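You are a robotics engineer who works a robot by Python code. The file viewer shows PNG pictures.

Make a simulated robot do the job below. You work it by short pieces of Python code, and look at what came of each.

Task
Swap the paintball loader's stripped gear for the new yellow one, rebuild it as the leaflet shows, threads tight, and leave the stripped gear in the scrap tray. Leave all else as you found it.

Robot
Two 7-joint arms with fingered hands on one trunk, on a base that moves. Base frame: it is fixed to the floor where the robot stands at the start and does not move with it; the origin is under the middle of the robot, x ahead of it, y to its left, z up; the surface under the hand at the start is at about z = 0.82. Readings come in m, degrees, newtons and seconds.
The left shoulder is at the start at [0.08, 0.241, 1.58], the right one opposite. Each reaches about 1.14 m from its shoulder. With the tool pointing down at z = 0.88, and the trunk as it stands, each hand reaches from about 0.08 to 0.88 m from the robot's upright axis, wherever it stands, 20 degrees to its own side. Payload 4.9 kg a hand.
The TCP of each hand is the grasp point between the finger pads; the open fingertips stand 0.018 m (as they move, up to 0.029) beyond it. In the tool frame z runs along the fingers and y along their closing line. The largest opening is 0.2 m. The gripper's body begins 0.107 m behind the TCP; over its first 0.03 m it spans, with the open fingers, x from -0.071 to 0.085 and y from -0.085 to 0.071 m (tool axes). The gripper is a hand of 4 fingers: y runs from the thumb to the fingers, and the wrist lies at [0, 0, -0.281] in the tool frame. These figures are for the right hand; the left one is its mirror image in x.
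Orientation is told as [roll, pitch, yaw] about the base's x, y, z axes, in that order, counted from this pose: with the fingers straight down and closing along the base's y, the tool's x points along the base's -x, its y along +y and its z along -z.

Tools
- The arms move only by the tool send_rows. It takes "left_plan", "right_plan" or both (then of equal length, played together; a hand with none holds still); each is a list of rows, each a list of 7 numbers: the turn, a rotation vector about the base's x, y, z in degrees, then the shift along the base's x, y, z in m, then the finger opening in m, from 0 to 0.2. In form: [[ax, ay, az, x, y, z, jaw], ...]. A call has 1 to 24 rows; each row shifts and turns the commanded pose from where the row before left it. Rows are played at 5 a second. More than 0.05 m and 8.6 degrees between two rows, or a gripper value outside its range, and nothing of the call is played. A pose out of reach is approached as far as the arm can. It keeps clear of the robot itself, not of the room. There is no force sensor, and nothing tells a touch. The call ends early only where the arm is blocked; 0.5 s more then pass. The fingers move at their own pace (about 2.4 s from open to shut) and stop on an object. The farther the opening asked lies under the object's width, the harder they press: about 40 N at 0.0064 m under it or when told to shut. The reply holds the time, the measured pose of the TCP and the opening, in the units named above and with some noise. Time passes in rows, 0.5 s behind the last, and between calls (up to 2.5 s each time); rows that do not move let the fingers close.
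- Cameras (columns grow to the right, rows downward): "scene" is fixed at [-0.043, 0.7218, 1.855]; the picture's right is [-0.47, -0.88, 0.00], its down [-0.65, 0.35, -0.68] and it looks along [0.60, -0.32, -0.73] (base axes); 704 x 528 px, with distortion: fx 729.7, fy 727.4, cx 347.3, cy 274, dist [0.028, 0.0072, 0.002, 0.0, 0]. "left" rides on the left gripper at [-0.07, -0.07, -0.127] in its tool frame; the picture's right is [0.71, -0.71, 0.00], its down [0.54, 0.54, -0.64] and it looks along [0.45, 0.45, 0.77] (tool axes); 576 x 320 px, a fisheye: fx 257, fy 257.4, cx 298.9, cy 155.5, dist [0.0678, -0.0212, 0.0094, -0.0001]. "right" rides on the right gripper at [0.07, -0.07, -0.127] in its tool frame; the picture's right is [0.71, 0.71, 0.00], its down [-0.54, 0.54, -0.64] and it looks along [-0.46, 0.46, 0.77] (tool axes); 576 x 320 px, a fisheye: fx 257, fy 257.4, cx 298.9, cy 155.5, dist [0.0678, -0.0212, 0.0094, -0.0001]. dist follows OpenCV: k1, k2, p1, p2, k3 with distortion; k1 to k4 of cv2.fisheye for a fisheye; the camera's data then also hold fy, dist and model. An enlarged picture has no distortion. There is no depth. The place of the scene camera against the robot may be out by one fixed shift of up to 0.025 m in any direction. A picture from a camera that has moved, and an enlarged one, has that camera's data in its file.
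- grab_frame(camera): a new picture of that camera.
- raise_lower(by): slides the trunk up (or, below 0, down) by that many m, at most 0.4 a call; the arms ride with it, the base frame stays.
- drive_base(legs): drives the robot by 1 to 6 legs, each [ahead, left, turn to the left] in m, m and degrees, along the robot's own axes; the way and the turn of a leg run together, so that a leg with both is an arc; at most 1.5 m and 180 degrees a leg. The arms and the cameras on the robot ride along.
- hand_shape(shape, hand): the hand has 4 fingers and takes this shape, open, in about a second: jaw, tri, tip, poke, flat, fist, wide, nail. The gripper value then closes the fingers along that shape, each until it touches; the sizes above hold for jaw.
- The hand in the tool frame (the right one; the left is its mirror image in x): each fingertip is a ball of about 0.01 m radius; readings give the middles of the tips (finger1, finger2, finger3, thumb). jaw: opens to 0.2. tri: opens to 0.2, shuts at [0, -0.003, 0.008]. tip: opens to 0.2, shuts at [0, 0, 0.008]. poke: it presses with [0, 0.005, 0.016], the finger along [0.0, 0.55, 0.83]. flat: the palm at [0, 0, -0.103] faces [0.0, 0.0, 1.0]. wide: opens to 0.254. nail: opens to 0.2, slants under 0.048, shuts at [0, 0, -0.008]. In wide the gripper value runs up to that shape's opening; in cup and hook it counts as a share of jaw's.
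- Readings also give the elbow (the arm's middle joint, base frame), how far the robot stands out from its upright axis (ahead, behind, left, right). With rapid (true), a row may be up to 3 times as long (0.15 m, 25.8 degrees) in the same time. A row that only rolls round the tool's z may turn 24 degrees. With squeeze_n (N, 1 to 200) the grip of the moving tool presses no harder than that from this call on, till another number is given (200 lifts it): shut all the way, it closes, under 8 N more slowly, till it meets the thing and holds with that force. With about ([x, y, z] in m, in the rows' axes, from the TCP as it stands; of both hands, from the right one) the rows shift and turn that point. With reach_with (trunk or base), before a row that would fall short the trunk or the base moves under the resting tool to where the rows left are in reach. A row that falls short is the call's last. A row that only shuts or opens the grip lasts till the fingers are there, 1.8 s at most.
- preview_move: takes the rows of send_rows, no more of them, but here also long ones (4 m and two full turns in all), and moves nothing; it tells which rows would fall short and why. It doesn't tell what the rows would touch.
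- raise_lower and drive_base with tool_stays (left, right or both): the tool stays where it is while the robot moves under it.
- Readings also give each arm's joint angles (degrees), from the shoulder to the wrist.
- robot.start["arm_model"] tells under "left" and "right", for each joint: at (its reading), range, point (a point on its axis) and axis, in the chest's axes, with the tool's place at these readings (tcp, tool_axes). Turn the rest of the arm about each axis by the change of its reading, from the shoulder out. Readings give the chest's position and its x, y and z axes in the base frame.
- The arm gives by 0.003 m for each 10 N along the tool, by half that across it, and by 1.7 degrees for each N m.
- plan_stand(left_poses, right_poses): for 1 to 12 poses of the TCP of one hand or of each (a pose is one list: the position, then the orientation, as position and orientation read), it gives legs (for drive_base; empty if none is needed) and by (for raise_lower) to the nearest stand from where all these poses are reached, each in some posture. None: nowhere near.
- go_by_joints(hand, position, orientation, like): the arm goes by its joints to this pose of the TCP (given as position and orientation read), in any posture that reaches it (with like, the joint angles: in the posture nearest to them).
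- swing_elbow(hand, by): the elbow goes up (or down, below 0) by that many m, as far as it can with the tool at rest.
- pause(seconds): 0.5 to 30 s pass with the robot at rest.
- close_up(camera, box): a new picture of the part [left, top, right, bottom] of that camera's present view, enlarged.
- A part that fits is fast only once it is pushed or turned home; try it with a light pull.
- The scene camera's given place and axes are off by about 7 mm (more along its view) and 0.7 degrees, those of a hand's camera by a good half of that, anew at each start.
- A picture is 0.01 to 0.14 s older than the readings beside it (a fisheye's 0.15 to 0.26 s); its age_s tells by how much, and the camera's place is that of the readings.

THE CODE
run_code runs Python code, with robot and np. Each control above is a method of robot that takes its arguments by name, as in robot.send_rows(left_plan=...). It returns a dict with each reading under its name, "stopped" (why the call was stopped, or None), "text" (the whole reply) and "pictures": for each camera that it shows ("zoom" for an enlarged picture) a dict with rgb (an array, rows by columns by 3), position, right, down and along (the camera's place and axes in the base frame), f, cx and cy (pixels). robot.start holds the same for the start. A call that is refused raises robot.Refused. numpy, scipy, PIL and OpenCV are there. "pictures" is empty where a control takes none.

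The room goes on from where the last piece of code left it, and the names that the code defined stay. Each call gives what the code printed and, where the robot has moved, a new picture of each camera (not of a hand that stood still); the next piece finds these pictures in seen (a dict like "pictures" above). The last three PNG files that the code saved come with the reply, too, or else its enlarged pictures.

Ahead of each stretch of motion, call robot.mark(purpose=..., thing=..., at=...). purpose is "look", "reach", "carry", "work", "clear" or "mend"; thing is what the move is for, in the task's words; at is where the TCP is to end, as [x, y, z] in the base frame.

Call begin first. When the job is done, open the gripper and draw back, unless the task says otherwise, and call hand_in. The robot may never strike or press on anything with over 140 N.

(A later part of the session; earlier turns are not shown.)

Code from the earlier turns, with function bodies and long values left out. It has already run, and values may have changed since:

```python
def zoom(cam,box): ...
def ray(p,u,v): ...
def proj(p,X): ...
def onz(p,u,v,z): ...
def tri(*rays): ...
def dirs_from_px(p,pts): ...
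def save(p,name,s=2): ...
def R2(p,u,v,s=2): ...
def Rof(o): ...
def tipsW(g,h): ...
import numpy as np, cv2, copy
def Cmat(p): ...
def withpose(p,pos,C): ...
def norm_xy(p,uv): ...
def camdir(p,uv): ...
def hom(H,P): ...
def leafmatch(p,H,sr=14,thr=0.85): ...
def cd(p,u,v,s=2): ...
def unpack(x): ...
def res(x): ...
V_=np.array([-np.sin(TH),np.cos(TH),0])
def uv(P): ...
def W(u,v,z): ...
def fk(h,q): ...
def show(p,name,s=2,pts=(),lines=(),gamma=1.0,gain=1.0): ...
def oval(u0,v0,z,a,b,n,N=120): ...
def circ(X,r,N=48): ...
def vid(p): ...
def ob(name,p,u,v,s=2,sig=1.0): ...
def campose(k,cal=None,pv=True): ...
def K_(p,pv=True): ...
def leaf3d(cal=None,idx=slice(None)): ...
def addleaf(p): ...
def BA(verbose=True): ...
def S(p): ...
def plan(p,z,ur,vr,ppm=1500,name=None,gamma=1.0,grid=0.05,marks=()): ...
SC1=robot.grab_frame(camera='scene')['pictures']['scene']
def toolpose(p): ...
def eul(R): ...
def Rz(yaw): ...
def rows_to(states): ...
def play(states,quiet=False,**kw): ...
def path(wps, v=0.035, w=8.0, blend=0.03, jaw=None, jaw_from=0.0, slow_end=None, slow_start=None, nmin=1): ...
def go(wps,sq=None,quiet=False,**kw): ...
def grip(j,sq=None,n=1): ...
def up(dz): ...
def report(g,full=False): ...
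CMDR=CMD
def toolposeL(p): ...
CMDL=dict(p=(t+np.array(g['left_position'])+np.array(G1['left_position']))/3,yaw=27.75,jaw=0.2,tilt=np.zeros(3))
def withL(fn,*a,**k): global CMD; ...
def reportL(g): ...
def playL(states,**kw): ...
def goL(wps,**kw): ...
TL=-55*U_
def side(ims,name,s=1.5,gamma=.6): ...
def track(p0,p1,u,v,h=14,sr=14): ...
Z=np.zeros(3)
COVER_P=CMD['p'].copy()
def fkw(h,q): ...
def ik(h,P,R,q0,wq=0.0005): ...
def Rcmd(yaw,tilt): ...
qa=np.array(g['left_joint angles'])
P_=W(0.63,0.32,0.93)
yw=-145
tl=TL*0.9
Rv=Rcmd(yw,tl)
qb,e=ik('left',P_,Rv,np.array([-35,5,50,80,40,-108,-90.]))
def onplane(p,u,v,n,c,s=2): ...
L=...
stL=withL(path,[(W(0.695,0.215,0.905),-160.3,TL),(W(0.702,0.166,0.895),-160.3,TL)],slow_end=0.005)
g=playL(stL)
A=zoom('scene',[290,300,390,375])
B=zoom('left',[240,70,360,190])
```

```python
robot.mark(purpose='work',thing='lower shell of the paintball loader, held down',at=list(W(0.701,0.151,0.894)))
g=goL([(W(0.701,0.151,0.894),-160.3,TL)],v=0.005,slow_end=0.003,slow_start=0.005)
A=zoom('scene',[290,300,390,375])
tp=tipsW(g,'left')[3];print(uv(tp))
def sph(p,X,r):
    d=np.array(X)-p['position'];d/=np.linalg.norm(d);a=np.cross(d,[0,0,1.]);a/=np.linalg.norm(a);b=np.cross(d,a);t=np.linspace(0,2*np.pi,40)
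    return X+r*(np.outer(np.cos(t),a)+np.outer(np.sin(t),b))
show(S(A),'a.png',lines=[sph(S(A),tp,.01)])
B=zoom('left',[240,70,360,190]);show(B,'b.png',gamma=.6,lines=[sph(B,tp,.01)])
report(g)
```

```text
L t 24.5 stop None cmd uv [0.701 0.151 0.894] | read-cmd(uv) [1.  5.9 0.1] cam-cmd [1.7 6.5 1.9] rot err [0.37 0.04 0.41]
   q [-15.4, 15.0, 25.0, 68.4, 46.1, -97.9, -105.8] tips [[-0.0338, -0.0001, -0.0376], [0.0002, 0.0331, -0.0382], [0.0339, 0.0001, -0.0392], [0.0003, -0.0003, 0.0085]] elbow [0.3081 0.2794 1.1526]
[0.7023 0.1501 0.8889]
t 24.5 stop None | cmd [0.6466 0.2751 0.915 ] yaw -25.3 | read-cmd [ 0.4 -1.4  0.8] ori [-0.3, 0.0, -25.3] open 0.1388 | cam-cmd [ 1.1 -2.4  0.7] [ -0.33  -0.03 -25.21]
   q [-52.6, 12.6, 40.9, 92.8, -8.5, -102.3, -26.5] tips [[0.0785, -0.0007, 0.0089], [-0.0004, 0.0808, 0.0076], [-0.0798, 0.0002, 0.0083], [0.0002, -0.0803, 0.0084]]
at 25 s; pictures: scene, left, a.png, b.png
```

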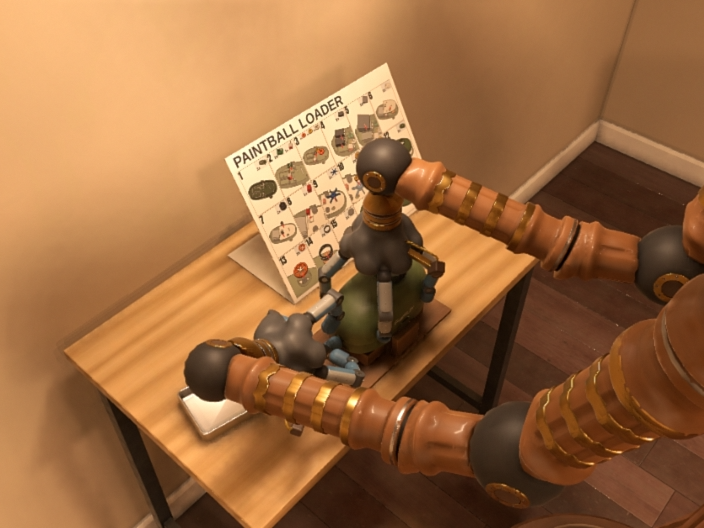

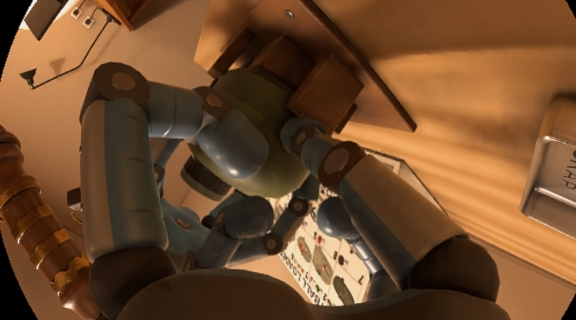

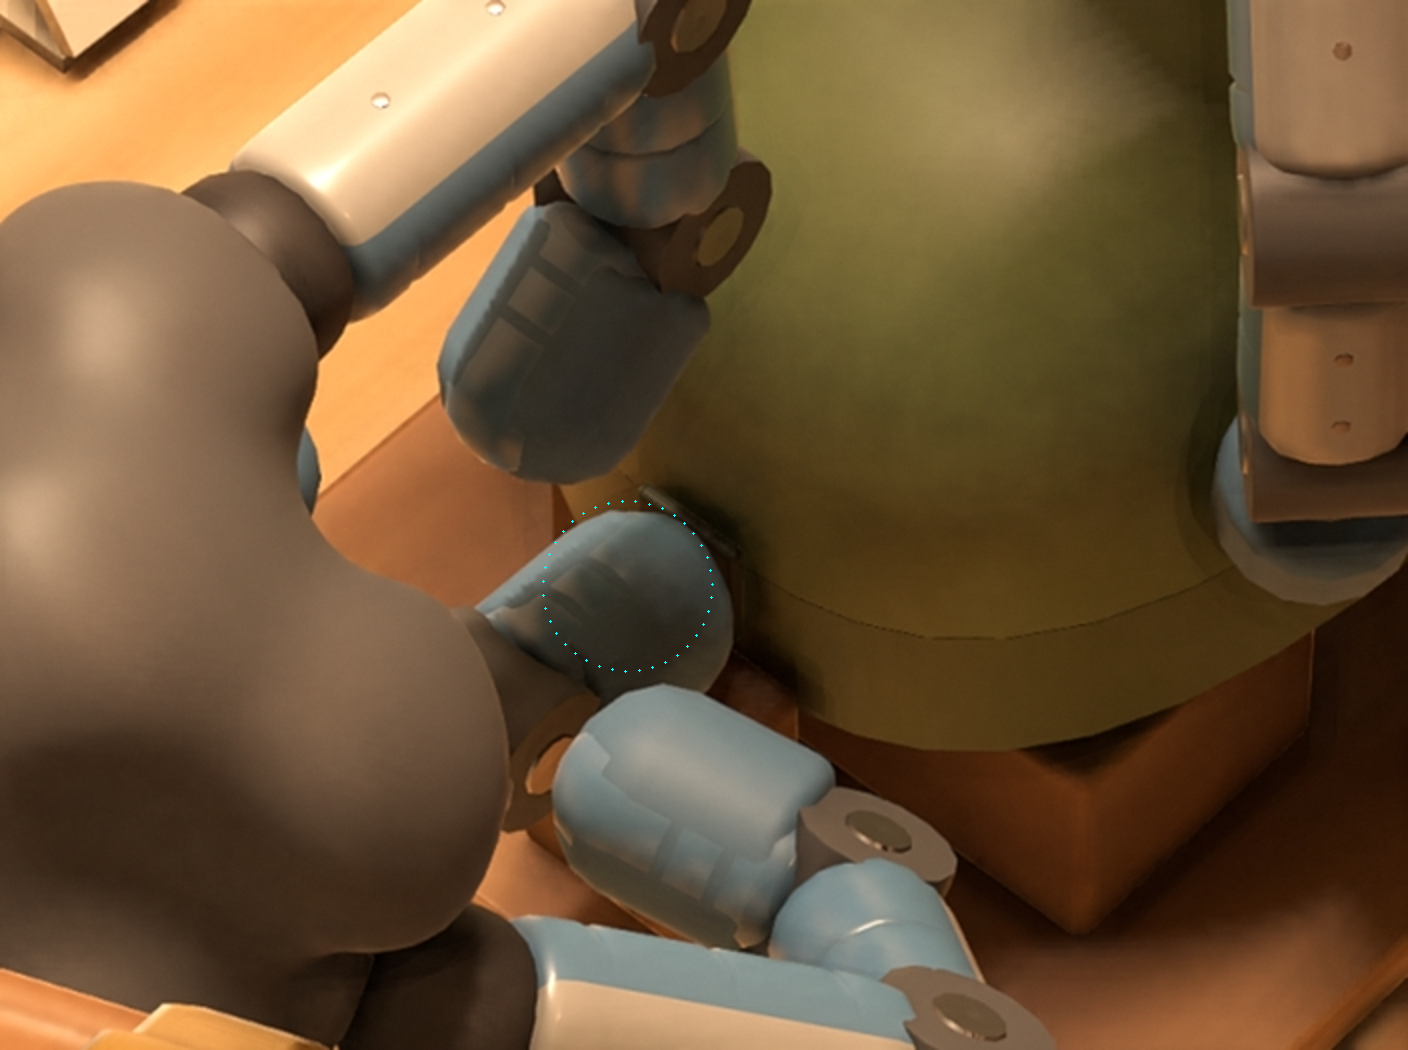

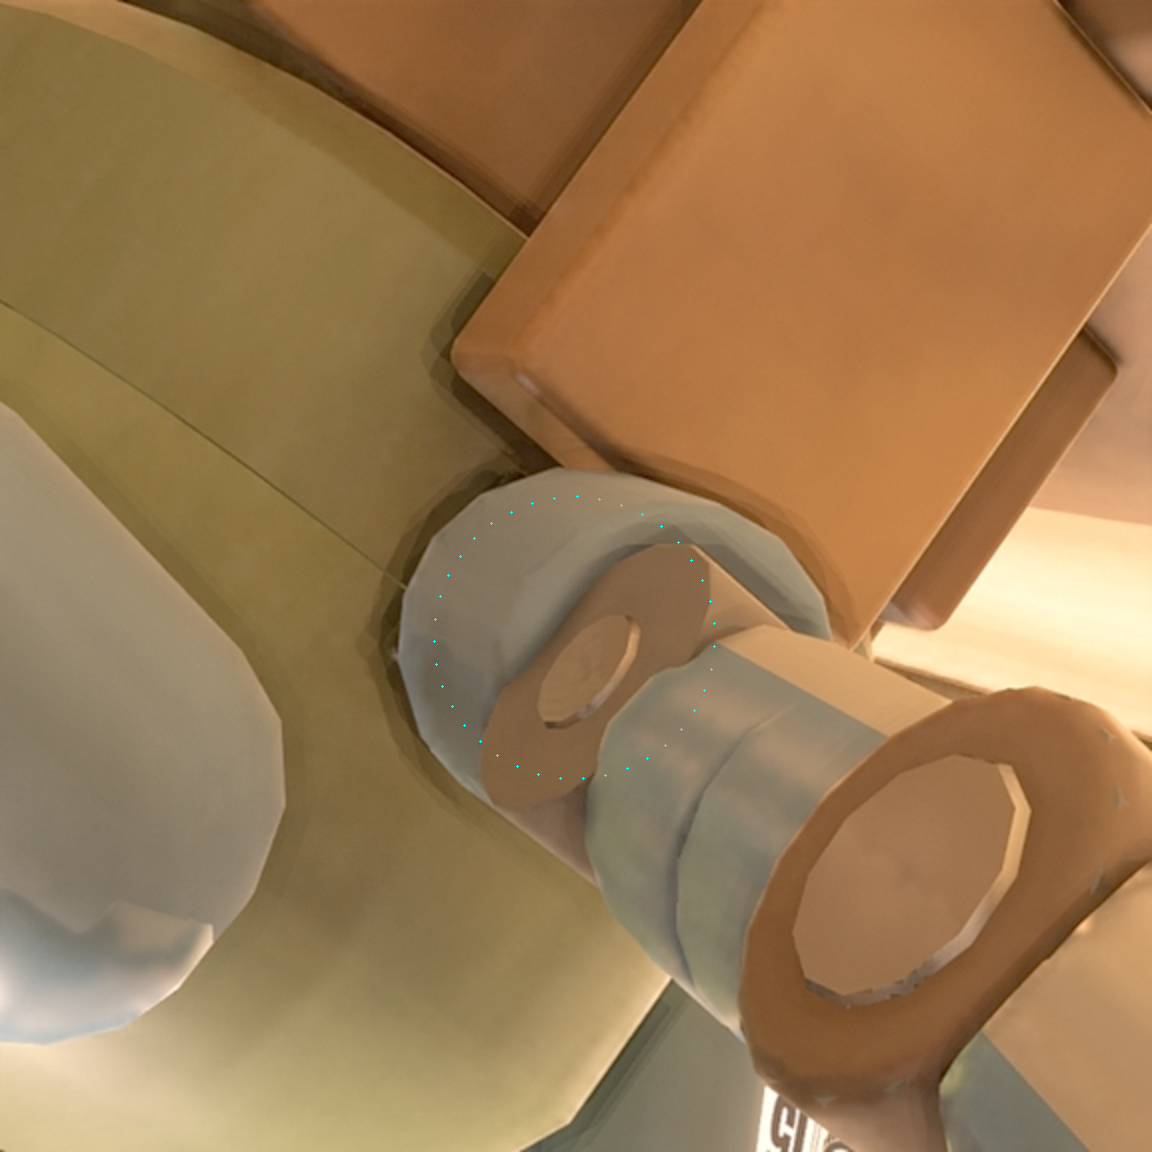

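```python
robot.mark(purpose='work',thing='paintball loader cover',at=list(up(0.010)))
P=COVER_P-0.0015*V_
g=play([(P+[0,0,dz],-25.3,.13,Z) for dz in (.002,.004,.006,.008,.010)]);reportL(g)
A=zoom('scene',[315,270,435,375]);save(A,'a.png')
B=zoom('left',[210,50,360,190]);show(B,'b.png',gamma=.6)
```

```text
t 26.0 stop None | cmd [0.6471 0.2737 0.925 ] yaw -25.3 | read-cmd [-0.  -0.3 -4. ] ori [-0.1, -0.2, -25.2] open 0.1389 | cam-cmd [ 1.6  0.3 -3.8] [  0.    -0.17 -25.23]
   q [-54.9, 12.7, 43.4, 94.1, -9.1, -102.9, -27.0] tips [[0.0783, 0.0004, 0.0076], [-0.0003, 0.08, 0.008], [-0.0803, 0.0011, 0.0081], [-0.0007, -0.0793, 0.0081]]
L t 26.0 stop None cmd uv [0.701 0.151 0.894] | read-cmd(uv) [0.2 7.2 1.9] cam-cmd [0.9 6.3 1.4] rot err [0.19 0.16 0.27]
   q [-15.4, 14.9, 25.1, 68.7, 46.2, -98.1, -105.7] tips [[-0.0338, -0.0001, -0.0376], [0.0002, 0.0331, -0.0382], [0.0339, 0.0001, -0.0392], [-0.0001, 0.0041, 0.006]] elbow [0.3099 0.2755 1.159 ]
at 26 s; pictures: scene, right, a.png, b.png
```

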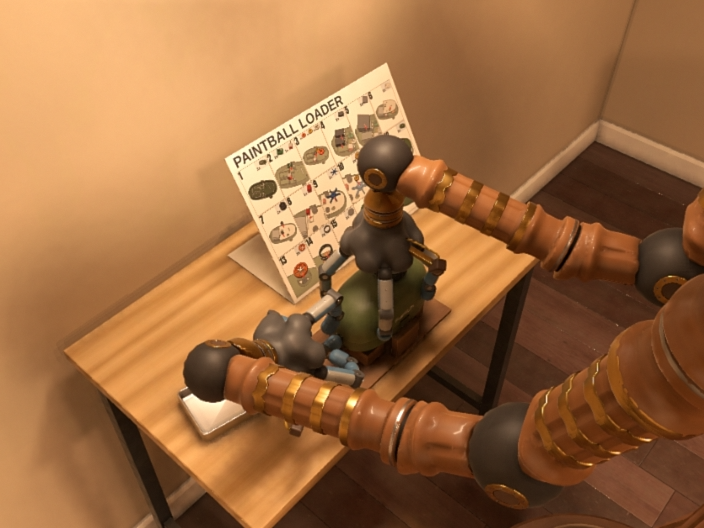

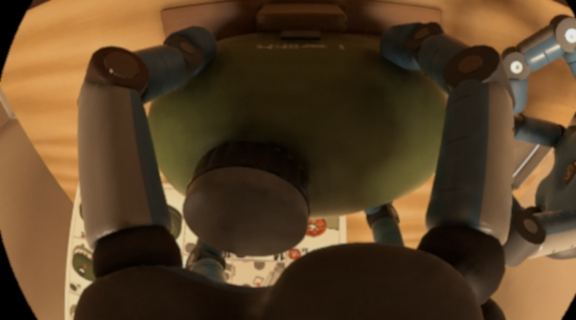

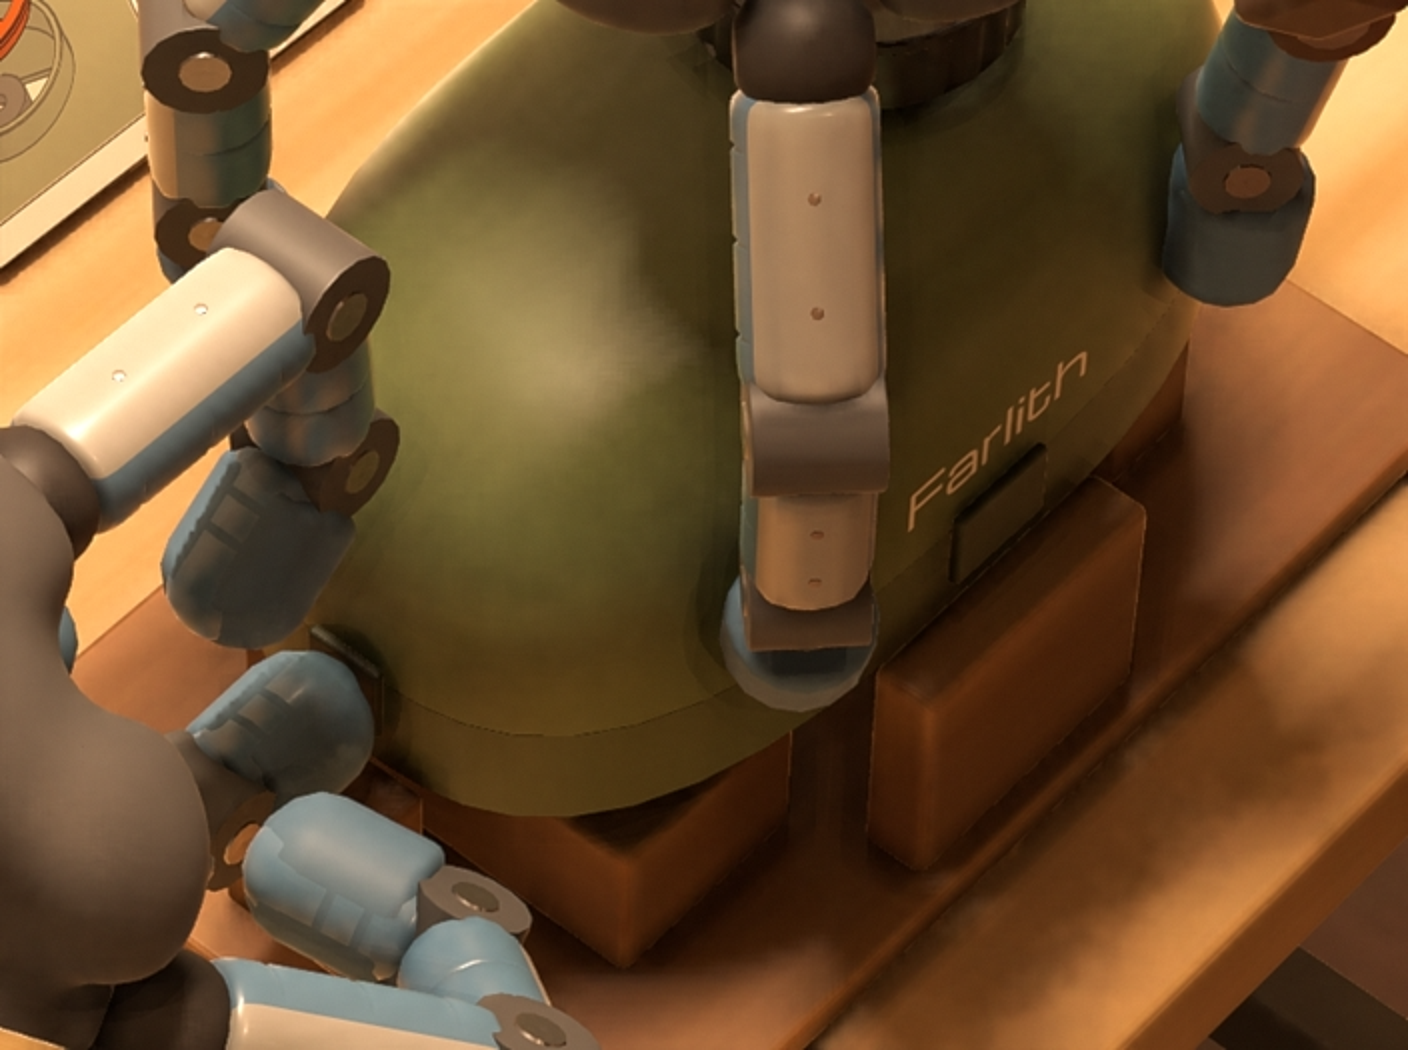

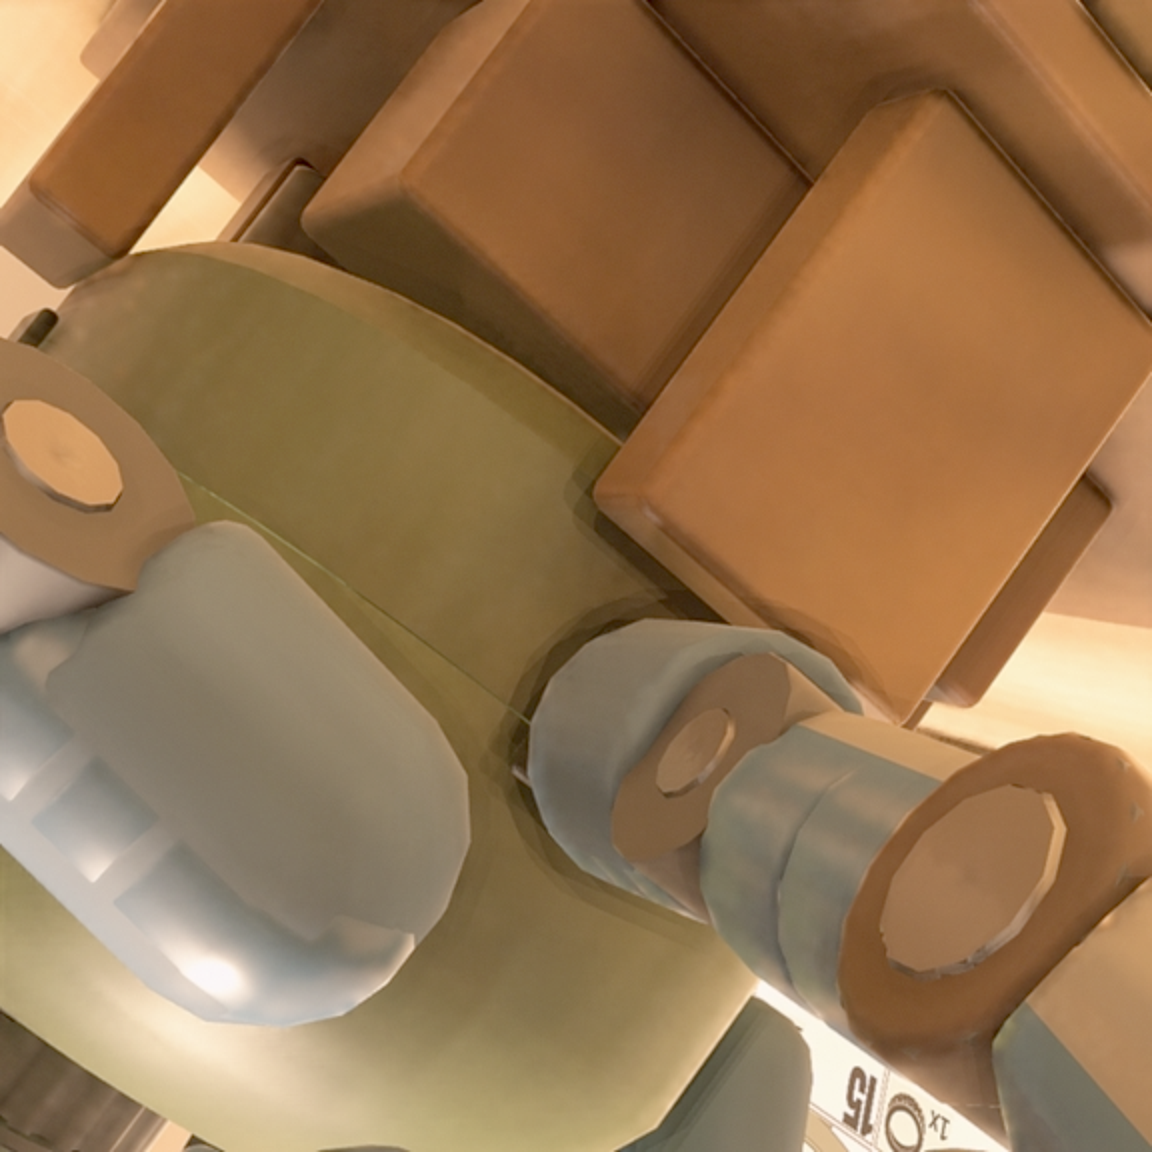

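```python
def play2(sr,sl,**kw):
    assert len(sr)==len(sl)<=24
    g=robot.send_rows(right_plan=rows_to(sr),left_plan=withL(rows_to,sl),**kw)
    CMDR.update(p=np.array(sr[-1][0]),yaw=sr[-1][1],jaw=sr[-1][2],tilt=np.array(sr[-1][3]));CMDL.update(p=np.array(sl[-1][0]),yaw=sl[-1][1],jaw=sl[-1][2],tilt=np.array(sl[-1][3]))
    report(g);reportL(g)
    if g['stopped']: print(g['text'])
    return g
robot.mark(purpose='work',thing='lower shell of the paintball loader, held down',at=list(W(0.701,0.148,0.884)))
sr=[(P+[0,0,dz],-25.3,.13,Z) for dz in (.007,.004,.002,.002,.002)]
sl=[(W(0.701,v,z),-160.3,.2,TL) for v,z in ((.151,.893),(.150,.891),(.149,.888),(.1485,.886),(.148,.884))]
g=play2(sr,sl)
A=zoom('scene',[315,270,435,375]);save(A,'a.png')
B=zoom('left',[210,50,360,190]);show(B,'b.png',gamma=.6)
```

```text
t 27.5 stop None | cmd [0.6471 0.2737 0.917 ] yaw -25.3 | read-cmd [-1.1  0.5  0.2] ori [-0.6, -0.8, -25.2] open 0.1389 | cam-cmd [1.  1.  0.7] [ -0.5   -0.81 -25.14]
   q [-54.6, 13.0, 43.1, 93.0, -9.9, -102.4, -26.9] tips [[0.0792, -0.0003, 0.0079], [0.0, 0.0815, 0.0081], [-0.0803, 0.0011, 0.0081], [-0.0007, -0.0793, 0.0081]]
L t 27.5 stop None cmd uv [0.701 0.148 0.884] | read-cmd(uv) [ 1.8 10.7  2.1] cam-cmd [ 1.8 10.4  2.1] rot err [0.3  0.12 0.22]
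   q [-15.1, 15.4, 24.9, 66.9, 45.7, -97.2, -106.8] tips [[-0.0338, -0.0001, -0.0376], [0.0002, 0.0331, -0.0382], [0.0339, 0.0001, -0.0392], [-0.0006, 0.0035, 0.0065]] elbow [0.3121 0.2774 1.1587]
at 28 s; pictures: scene, right, left, a.png, b.png
```

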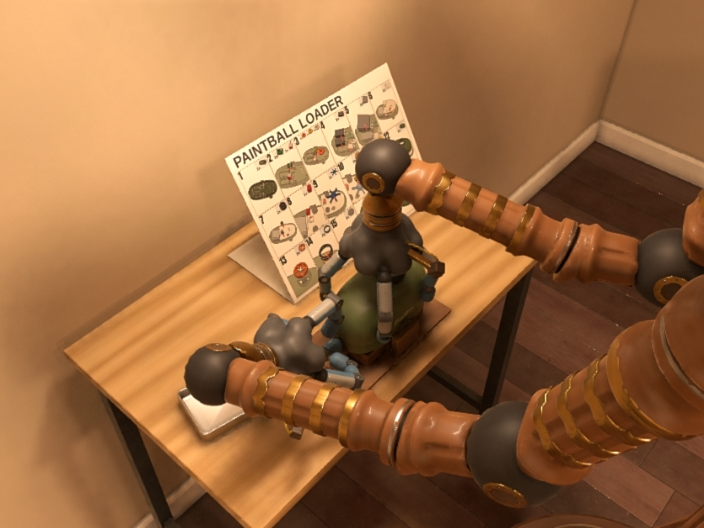

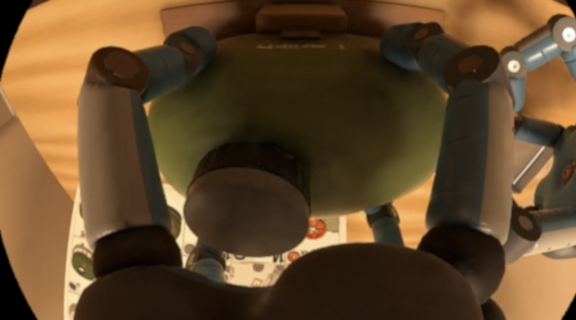

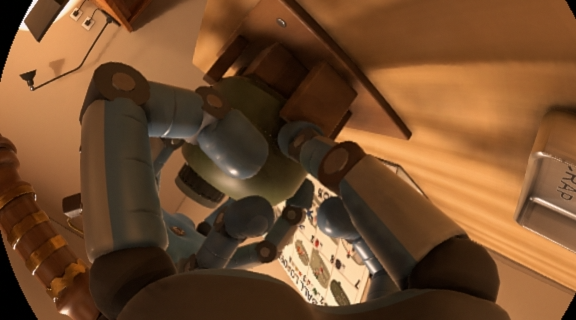

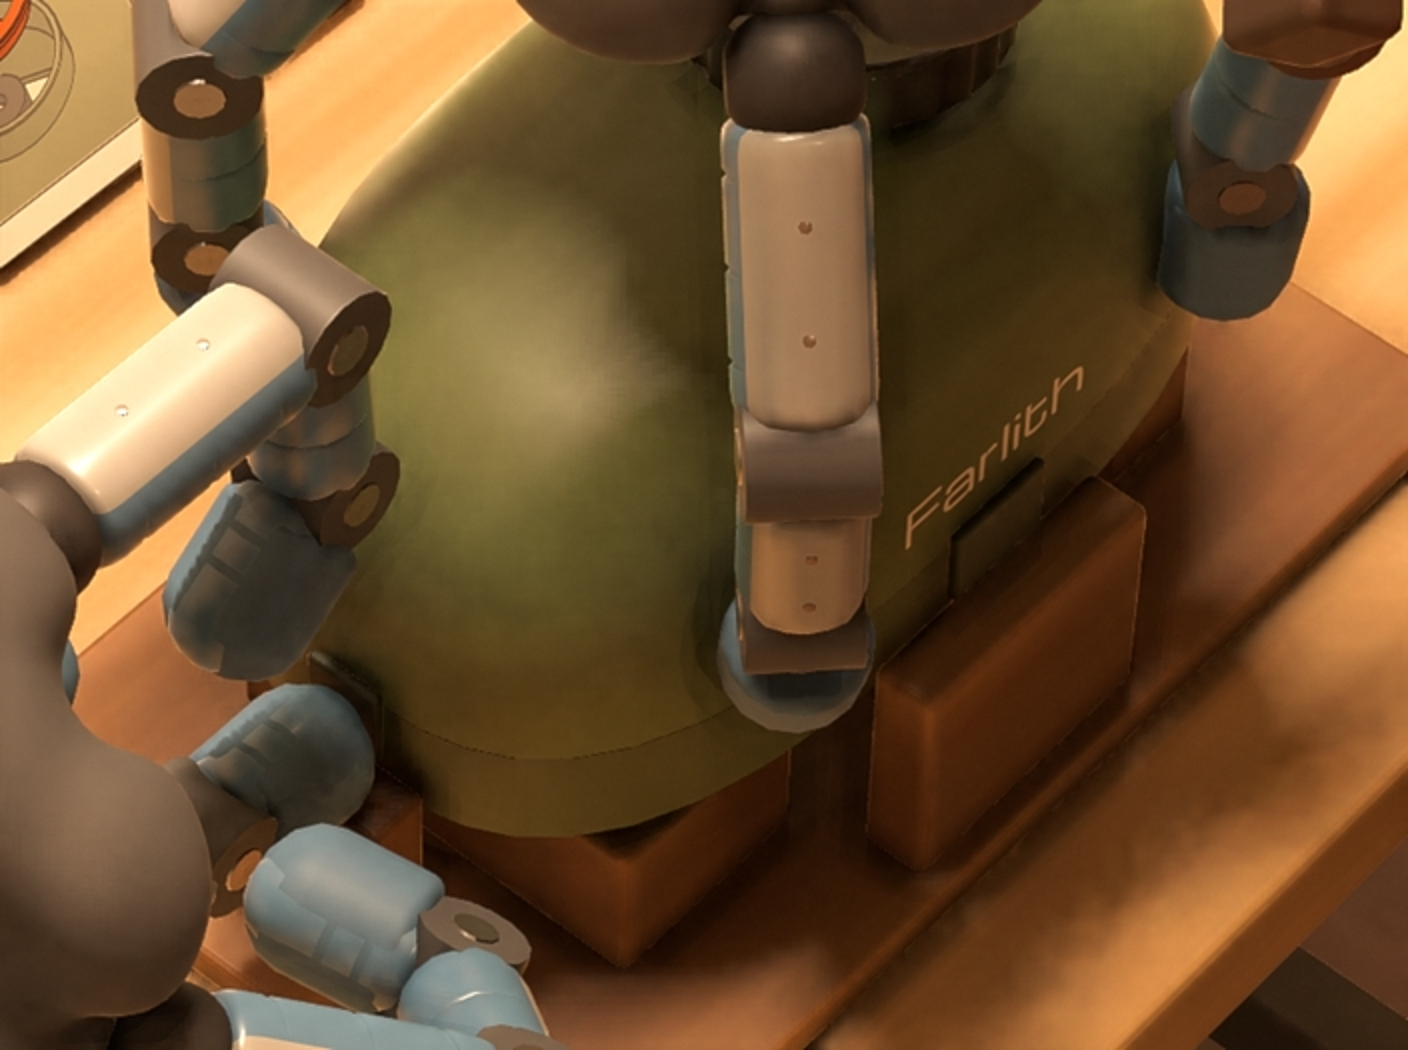

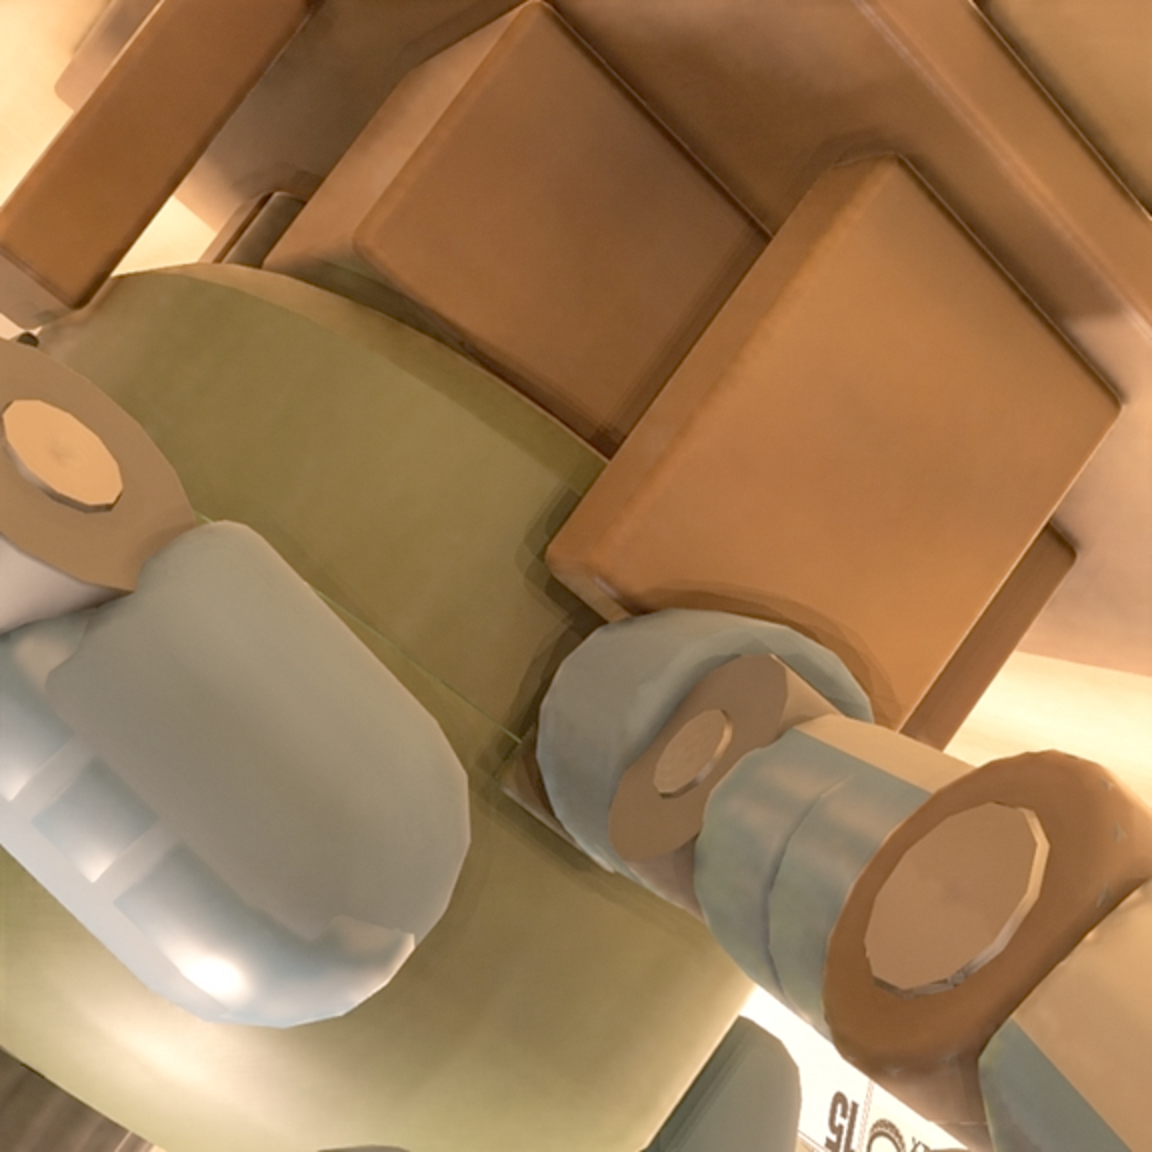

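```python
robot.mark(purpose='work',thing='paintball loader cover',at=list(P+[0,0,.0095]))
g=play([(P+[0,0,dz],-25.3,.12,Z) for dz in (.004,.006,.008,.0095)],squeeze_n=40);reportL(g)
A=zoom('scene',[315,270,435,375]);save(A,'a.png')
B=zoom('left',[210,50,360,190]);show(B,'b.png',gamma=.6)
```

```text
t 29.5 stop None | cmd [0.6471 0.2737 0.9245] yaw -25.3 | read-cmd [-0.4 -0.9  1.7] ori [-0.1, 0.0, -25.1] open 0.1373 | cam-cmd [ 0.5 -0.4  0.9] [ -0.12   0.03 -25.12]
   q [-54.3, 13.1, 43.2, 94.1, -9.2, -103.5, -27.5] tips [[0.0785, -0.0013, 0.0075], [0.0002, 0.0802, 0.0079], [-0.0792, 0.0018, 0.0082], [-0.0007, -0.0793, 0.0081]]
L t 29.5 stop None cmd uv [0.701 0.148 0.884] | read-cmd(uv) [1.7 9.8 3.7] cam-cmd [2.4 9.4 2.8] rot err [ 0.32 -0.05  0.27]
   q [-15.1, 15.4, 24.9, 66.9, 45.7, -97.2, -106.7] tips [[-0.0338, -0.0001, -0.0376], [0.0002, 0.0331, -0.0382], [0.0339, 0.0001, -0.0392], [-0.0002, 0.0023, 0.0066]] elbow [0.3124 0.2767 1.1563]
at 30 s; pictures: scene, right, a.png, b.png
```

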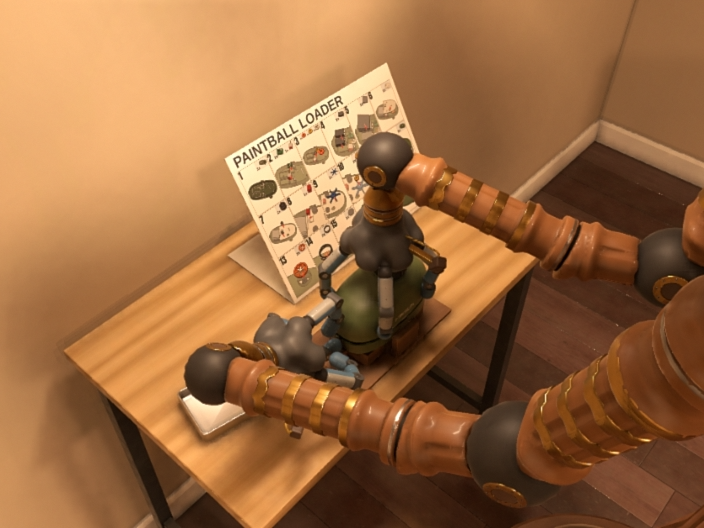

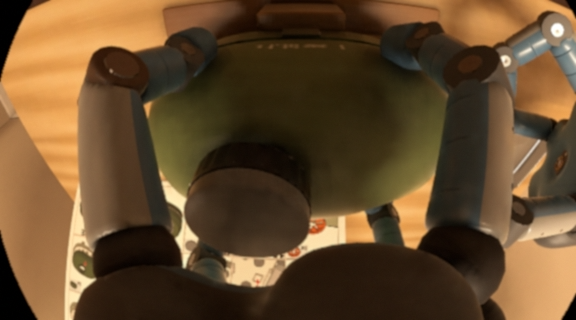

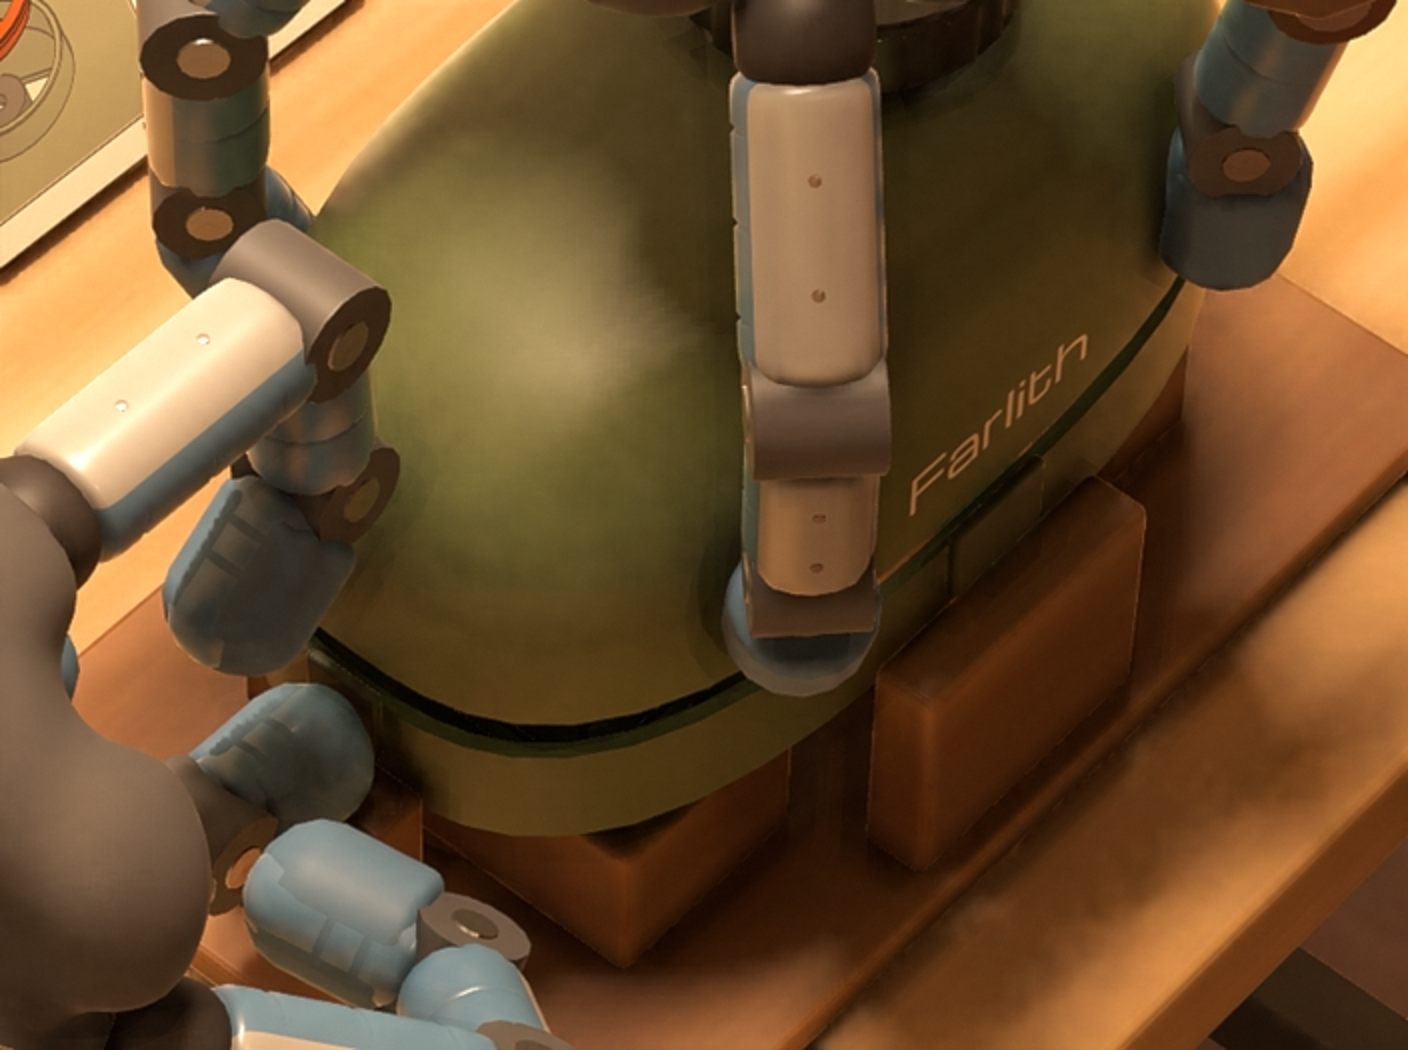

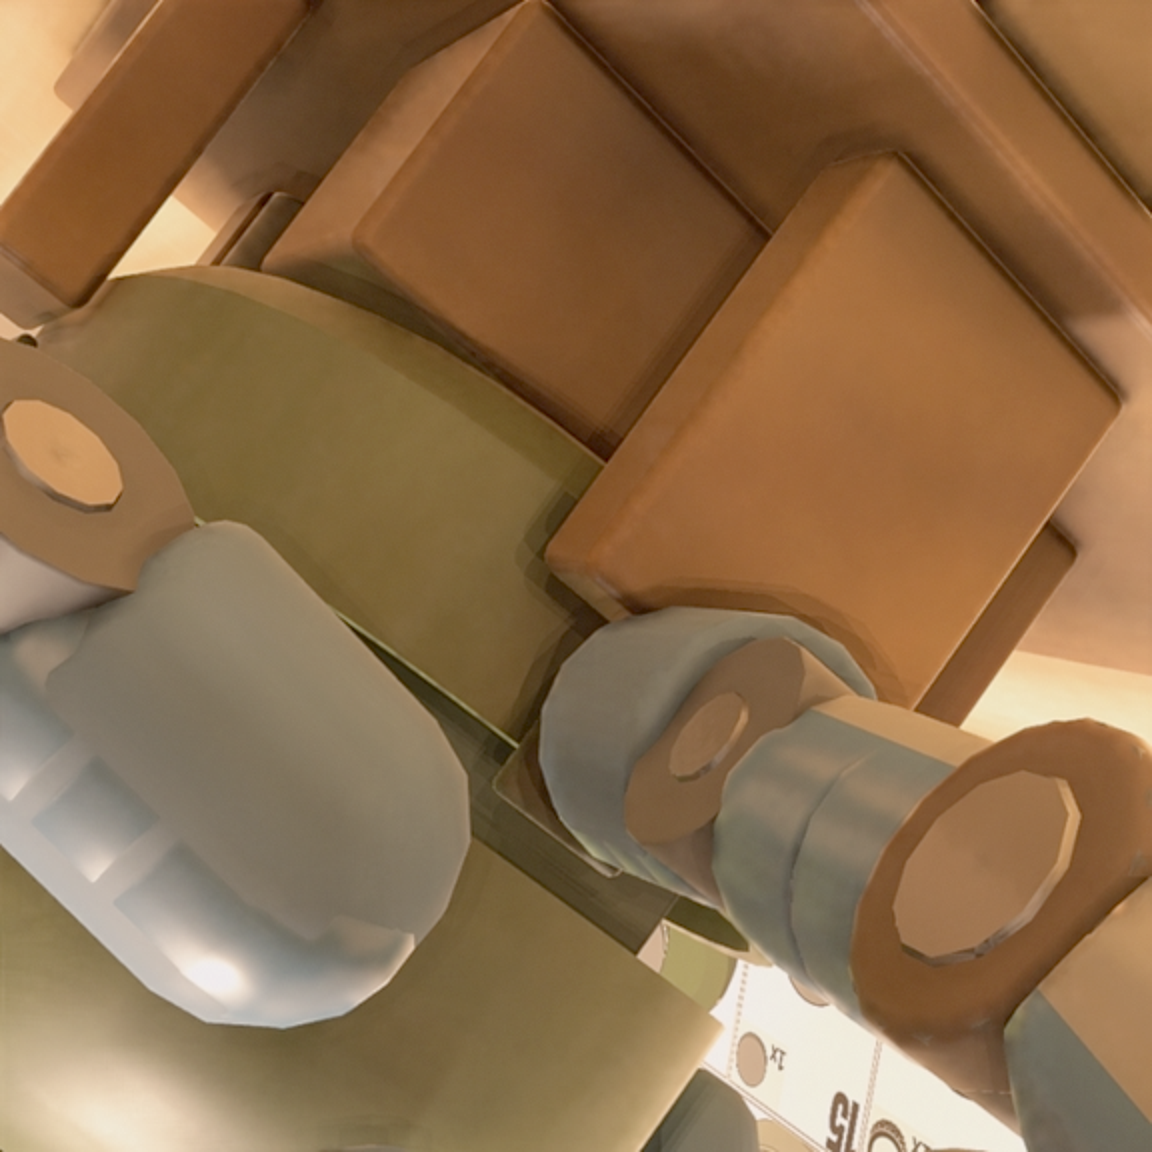

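```python
qn=np.array(g['left_joint angles'])
for (P_,yw,f_) in [(W(0.52,0.55,0.96),-150,.35),(W(0.48,0.56,0.95),-140,.2),(W(0.55,0.58,0.95),-160,.2)]:
    qb,e=ik('left',P_,Rcmd(yw,TL*f_),qn);pts=fkw('left',qb)[2]
    print(np.round(qb),round(e,3),uv(pts[3]),np.round(proj(S(SC1),pts[[3,5]])).tolist())
    s_=withL(path,[(W(0.701,0.19,0.90),-160.3,TL),(W(0.66,0.32,0.94),-158,TL*.85),(P_,yw,TL*f_)],slow_start=0.004,blend=.05)
    print(len(s_),robot.preview_move(left_plan=withL(rows_to,s_))['text'][:300])
```

```text
[  87.   14.  -60.   98.   31. -115. -106.] 0.0 [0.181  0.4142 1.154 ] [[566.0, 654.0], [95.0, 555.0]]
17 every row is in reach
left fingertips at the last pose, as now bent (base frame): [[0.27, 0.688, 0.998], [0.316, 0.677, 1.007], [0.329, 0.722, 0.995], [0.306, 0.689, 0.954]]
[  98.    5.  -63.  106.   14. -115. -108.] 0.002 [0.1779 0.3432 1.1375] [[605.0, 600.0], [151.0, 560.0]]
17 every row is in reach
left fingertips at the last pose, as now bent (base frame): [[0.235, 0.674, 0.99], [0.282, 0.67, 0.993], [0.287, 0.717, 0.986], [0.265, 0.686, 0.944]]
[  10.   12.   29.   96.    2. -114. -134.] 0.0 [0.2703 0.3364 1.1508] [[525.0, 523.0], [83.0, 524.0]]
17 every row is in reach
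left fingertips at the last pose, as now bent (base frame): [[0.288, 0.727, 0.987], [0.331, 0.707, 0.994], [0.352, 0.75, 0.988], [0.323, 0.728, 0.943]]
at 30 s; pictures: scene
```

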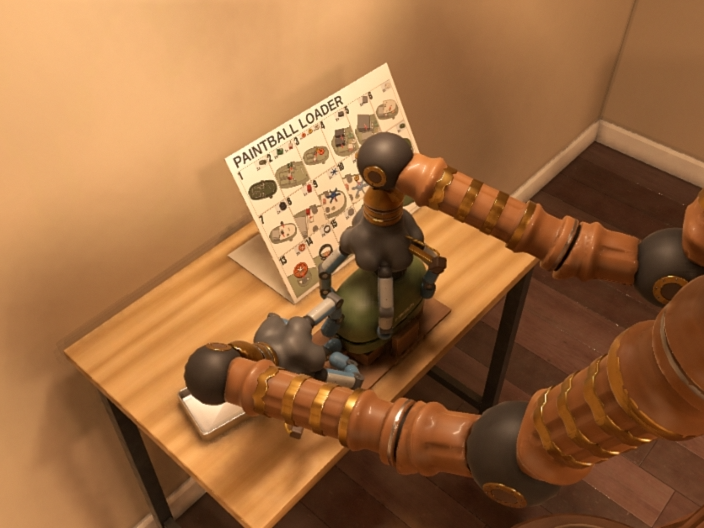

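```python
PARK=W(0.53,0.56,0.935)
robot.mark(purpose='clear',thing='lower shell of the paintball loader',at=list(PARK))
s_=[(W(0.701,v,z),-160.3,.2,TL) for v,z in ((.152,.885),(.157,.887),(.163,.890))]
CMDL_save=dict(CMDL);CMDL.update(p=s_[-1][0]);s_+=withL(path,[(W(0.701,0.20,0.905),-160.3,TL),(W(0.66,0.32,0.935),-160,TL*.8),(PARK,-160,TL*.18)],slow_start=0.01,blend=.05);CMDL.update(CMDL_save)
g=playL(s_)
CV2=zoom('right',[175,0,425,180])
robot.mark(purpose='carry',thing='paintball loader cover',at=list(W(0.652,0.30,0.847)))
COVER_P=P.copy()
g=go([(P+[0,0,0.072],-25.3)],v=0.02,slow_start=0.006)
A=zoom('scene',[315,250,445,380]);save(A,'a.png')
```

```text
L t 33.7 stop None cmd uv [0.53  0.56  0.935] | read-cmd(uv) [ 0.7  0.9 -0.2] cam-cmd [ 1.1  1.4 -1.7] rot err [-0.08  0.08 -0.1 ]
   q [30.0, 5.9, 3.7, 100.2, 7.5, -112.4, -129.0] tips [[-0.0338, -0.0001, -0.0376], [0.0002, 0.0331, -0.0382], [0.0339, 0.0001, -0.0392], [-0.0001, -0.0004, 0.0076]] elbow [0.2229 0.3345 1.1385]
t 35.8 stop None | cmd [0.6471 0.2737 0.987 ] yaw -25.3 | read-cmd [-0.2  0.5  0.5] ori [-0.1, 0.0, -25.1] open 0.1373 | cam-cmd [1.  0.1 0.5] [ -0.1   -0.04 -25.07]
   q [-53.1, 15.1, 41.6, 100.6, -10.8, -111.6, -28.7] tips [[0.0775, 0.0001, 0.0081], [-0.0001, 0.0805, 0.0081], [-0.0792, 0.0018, 0.0082], [-0.0007, -0.0793, 0.0081]]
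at 36 s; pictures: scene, right, left, a.png
```

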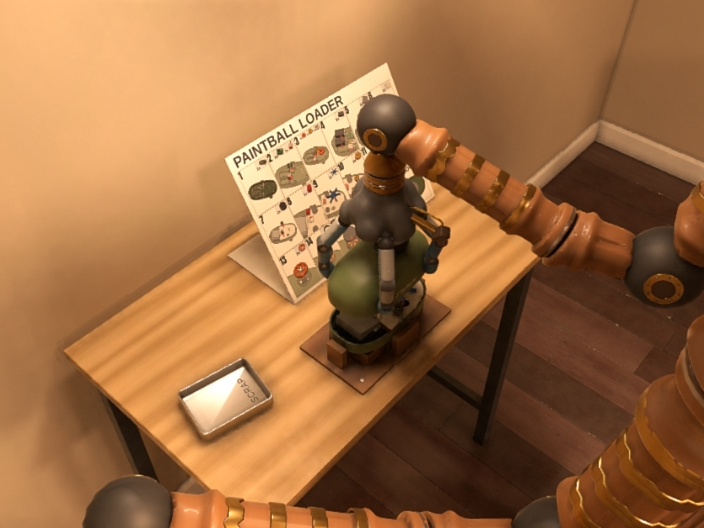

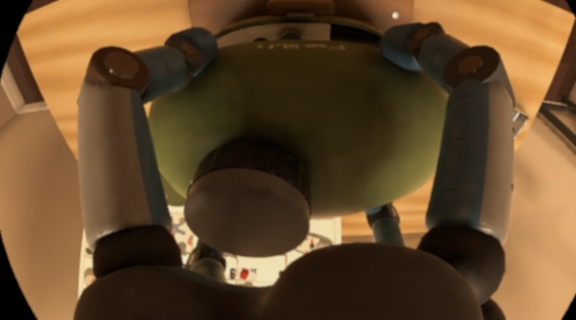

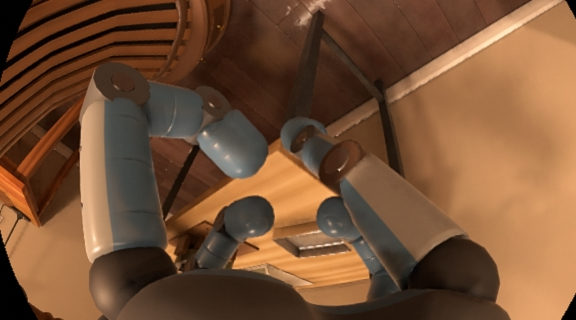

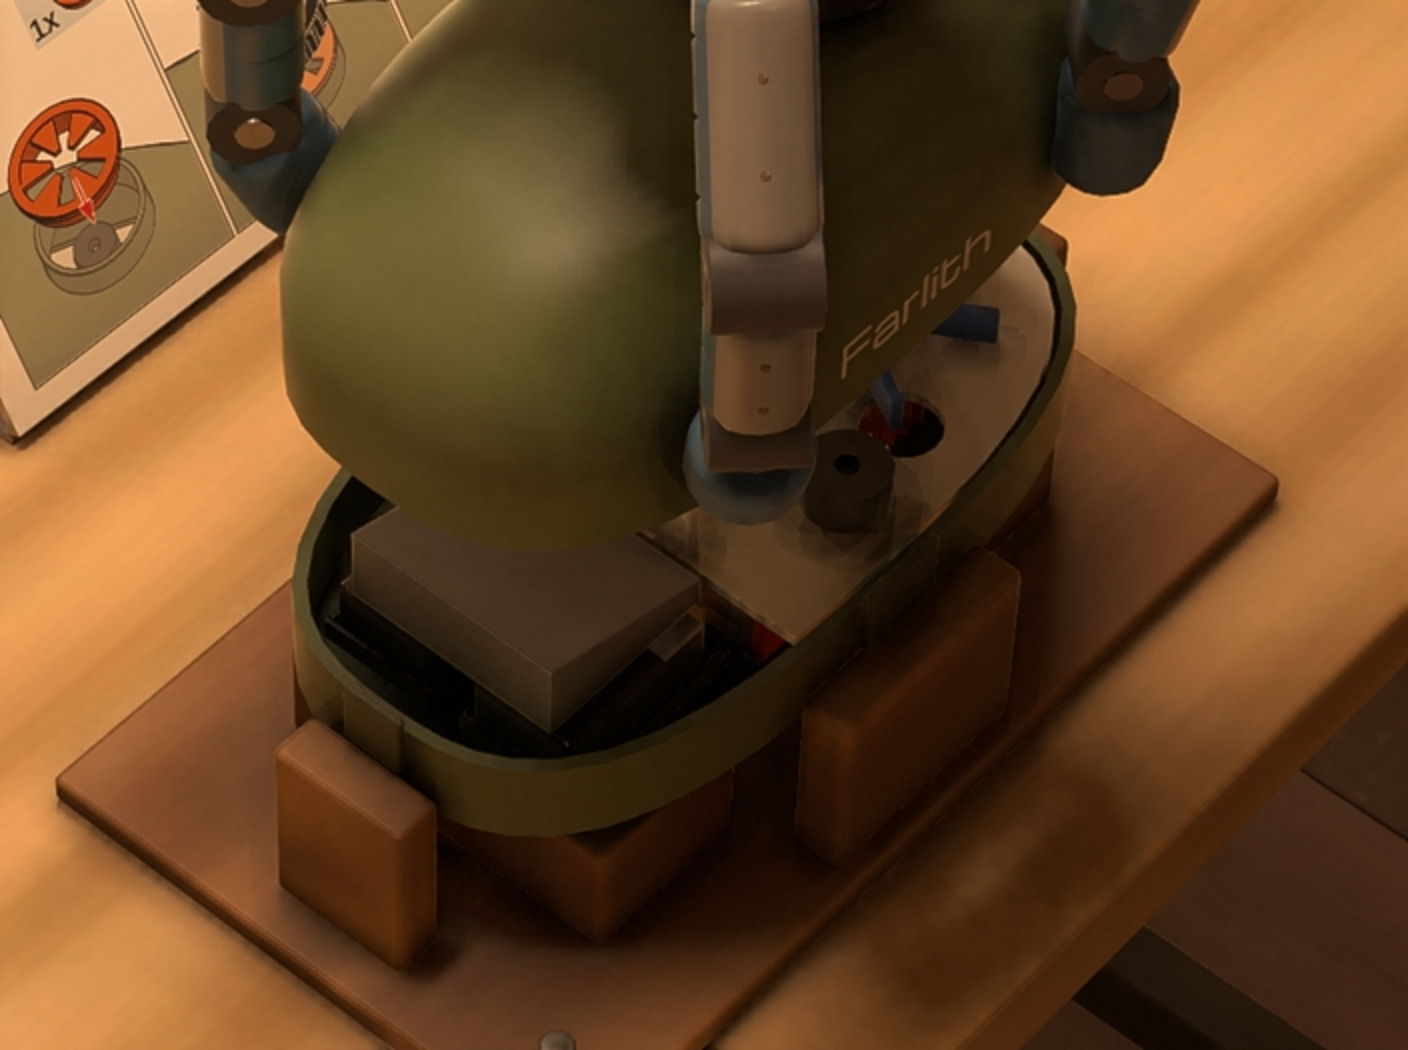

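```python
CT=W(0.652,0.302,0)
s_=path([(W(0.655,0.295,0.987),-25.3),(CT+[0,0,0.854],-25.3)],blend=0.06,slow_end=0.006)
print(robot.preview_move(right_plan=rows_to(s_))['text'][:200])
g=play(s_)
A=zoom('scene',[170,300,380,500]);save(A,'a.png')
IN0=zoom('scene',[322,268,439,356]);save(IN0,'b.png')
```

```text
every row is in reach
right fingertips at the last pose, as now bent (base frame): [[0.441, 0.537, 0.846], [0.546, 0.577, 0.846], [0.583, 0.471, 0.846], [0.478, 0.433, 0.846]]
t 39.0 stop None | cmd [0.512  0.5041 0.854 ] yaw -25.3 | read-cmd [-0.2 -0.2 -0.4] ori [-0.1, 0.0, -25.1] open 0.1372 | cam-cmd [ 1.2 -0.1  1.2] [ -0.28  -0.07 -25.12]
   q [-60.0, 30.7, 34.3, 58.7, -16.8, -85.0, -6.0] tips [[0.0775, 0.0001, 0.0081], [0.0, 0.08, 0.0082], [-0.0792, 0.0018, 0.0082], [-0.0007, -0.0793, 0.0081]]
at 39 s; pictures: scene, right, a.png, b.png
```

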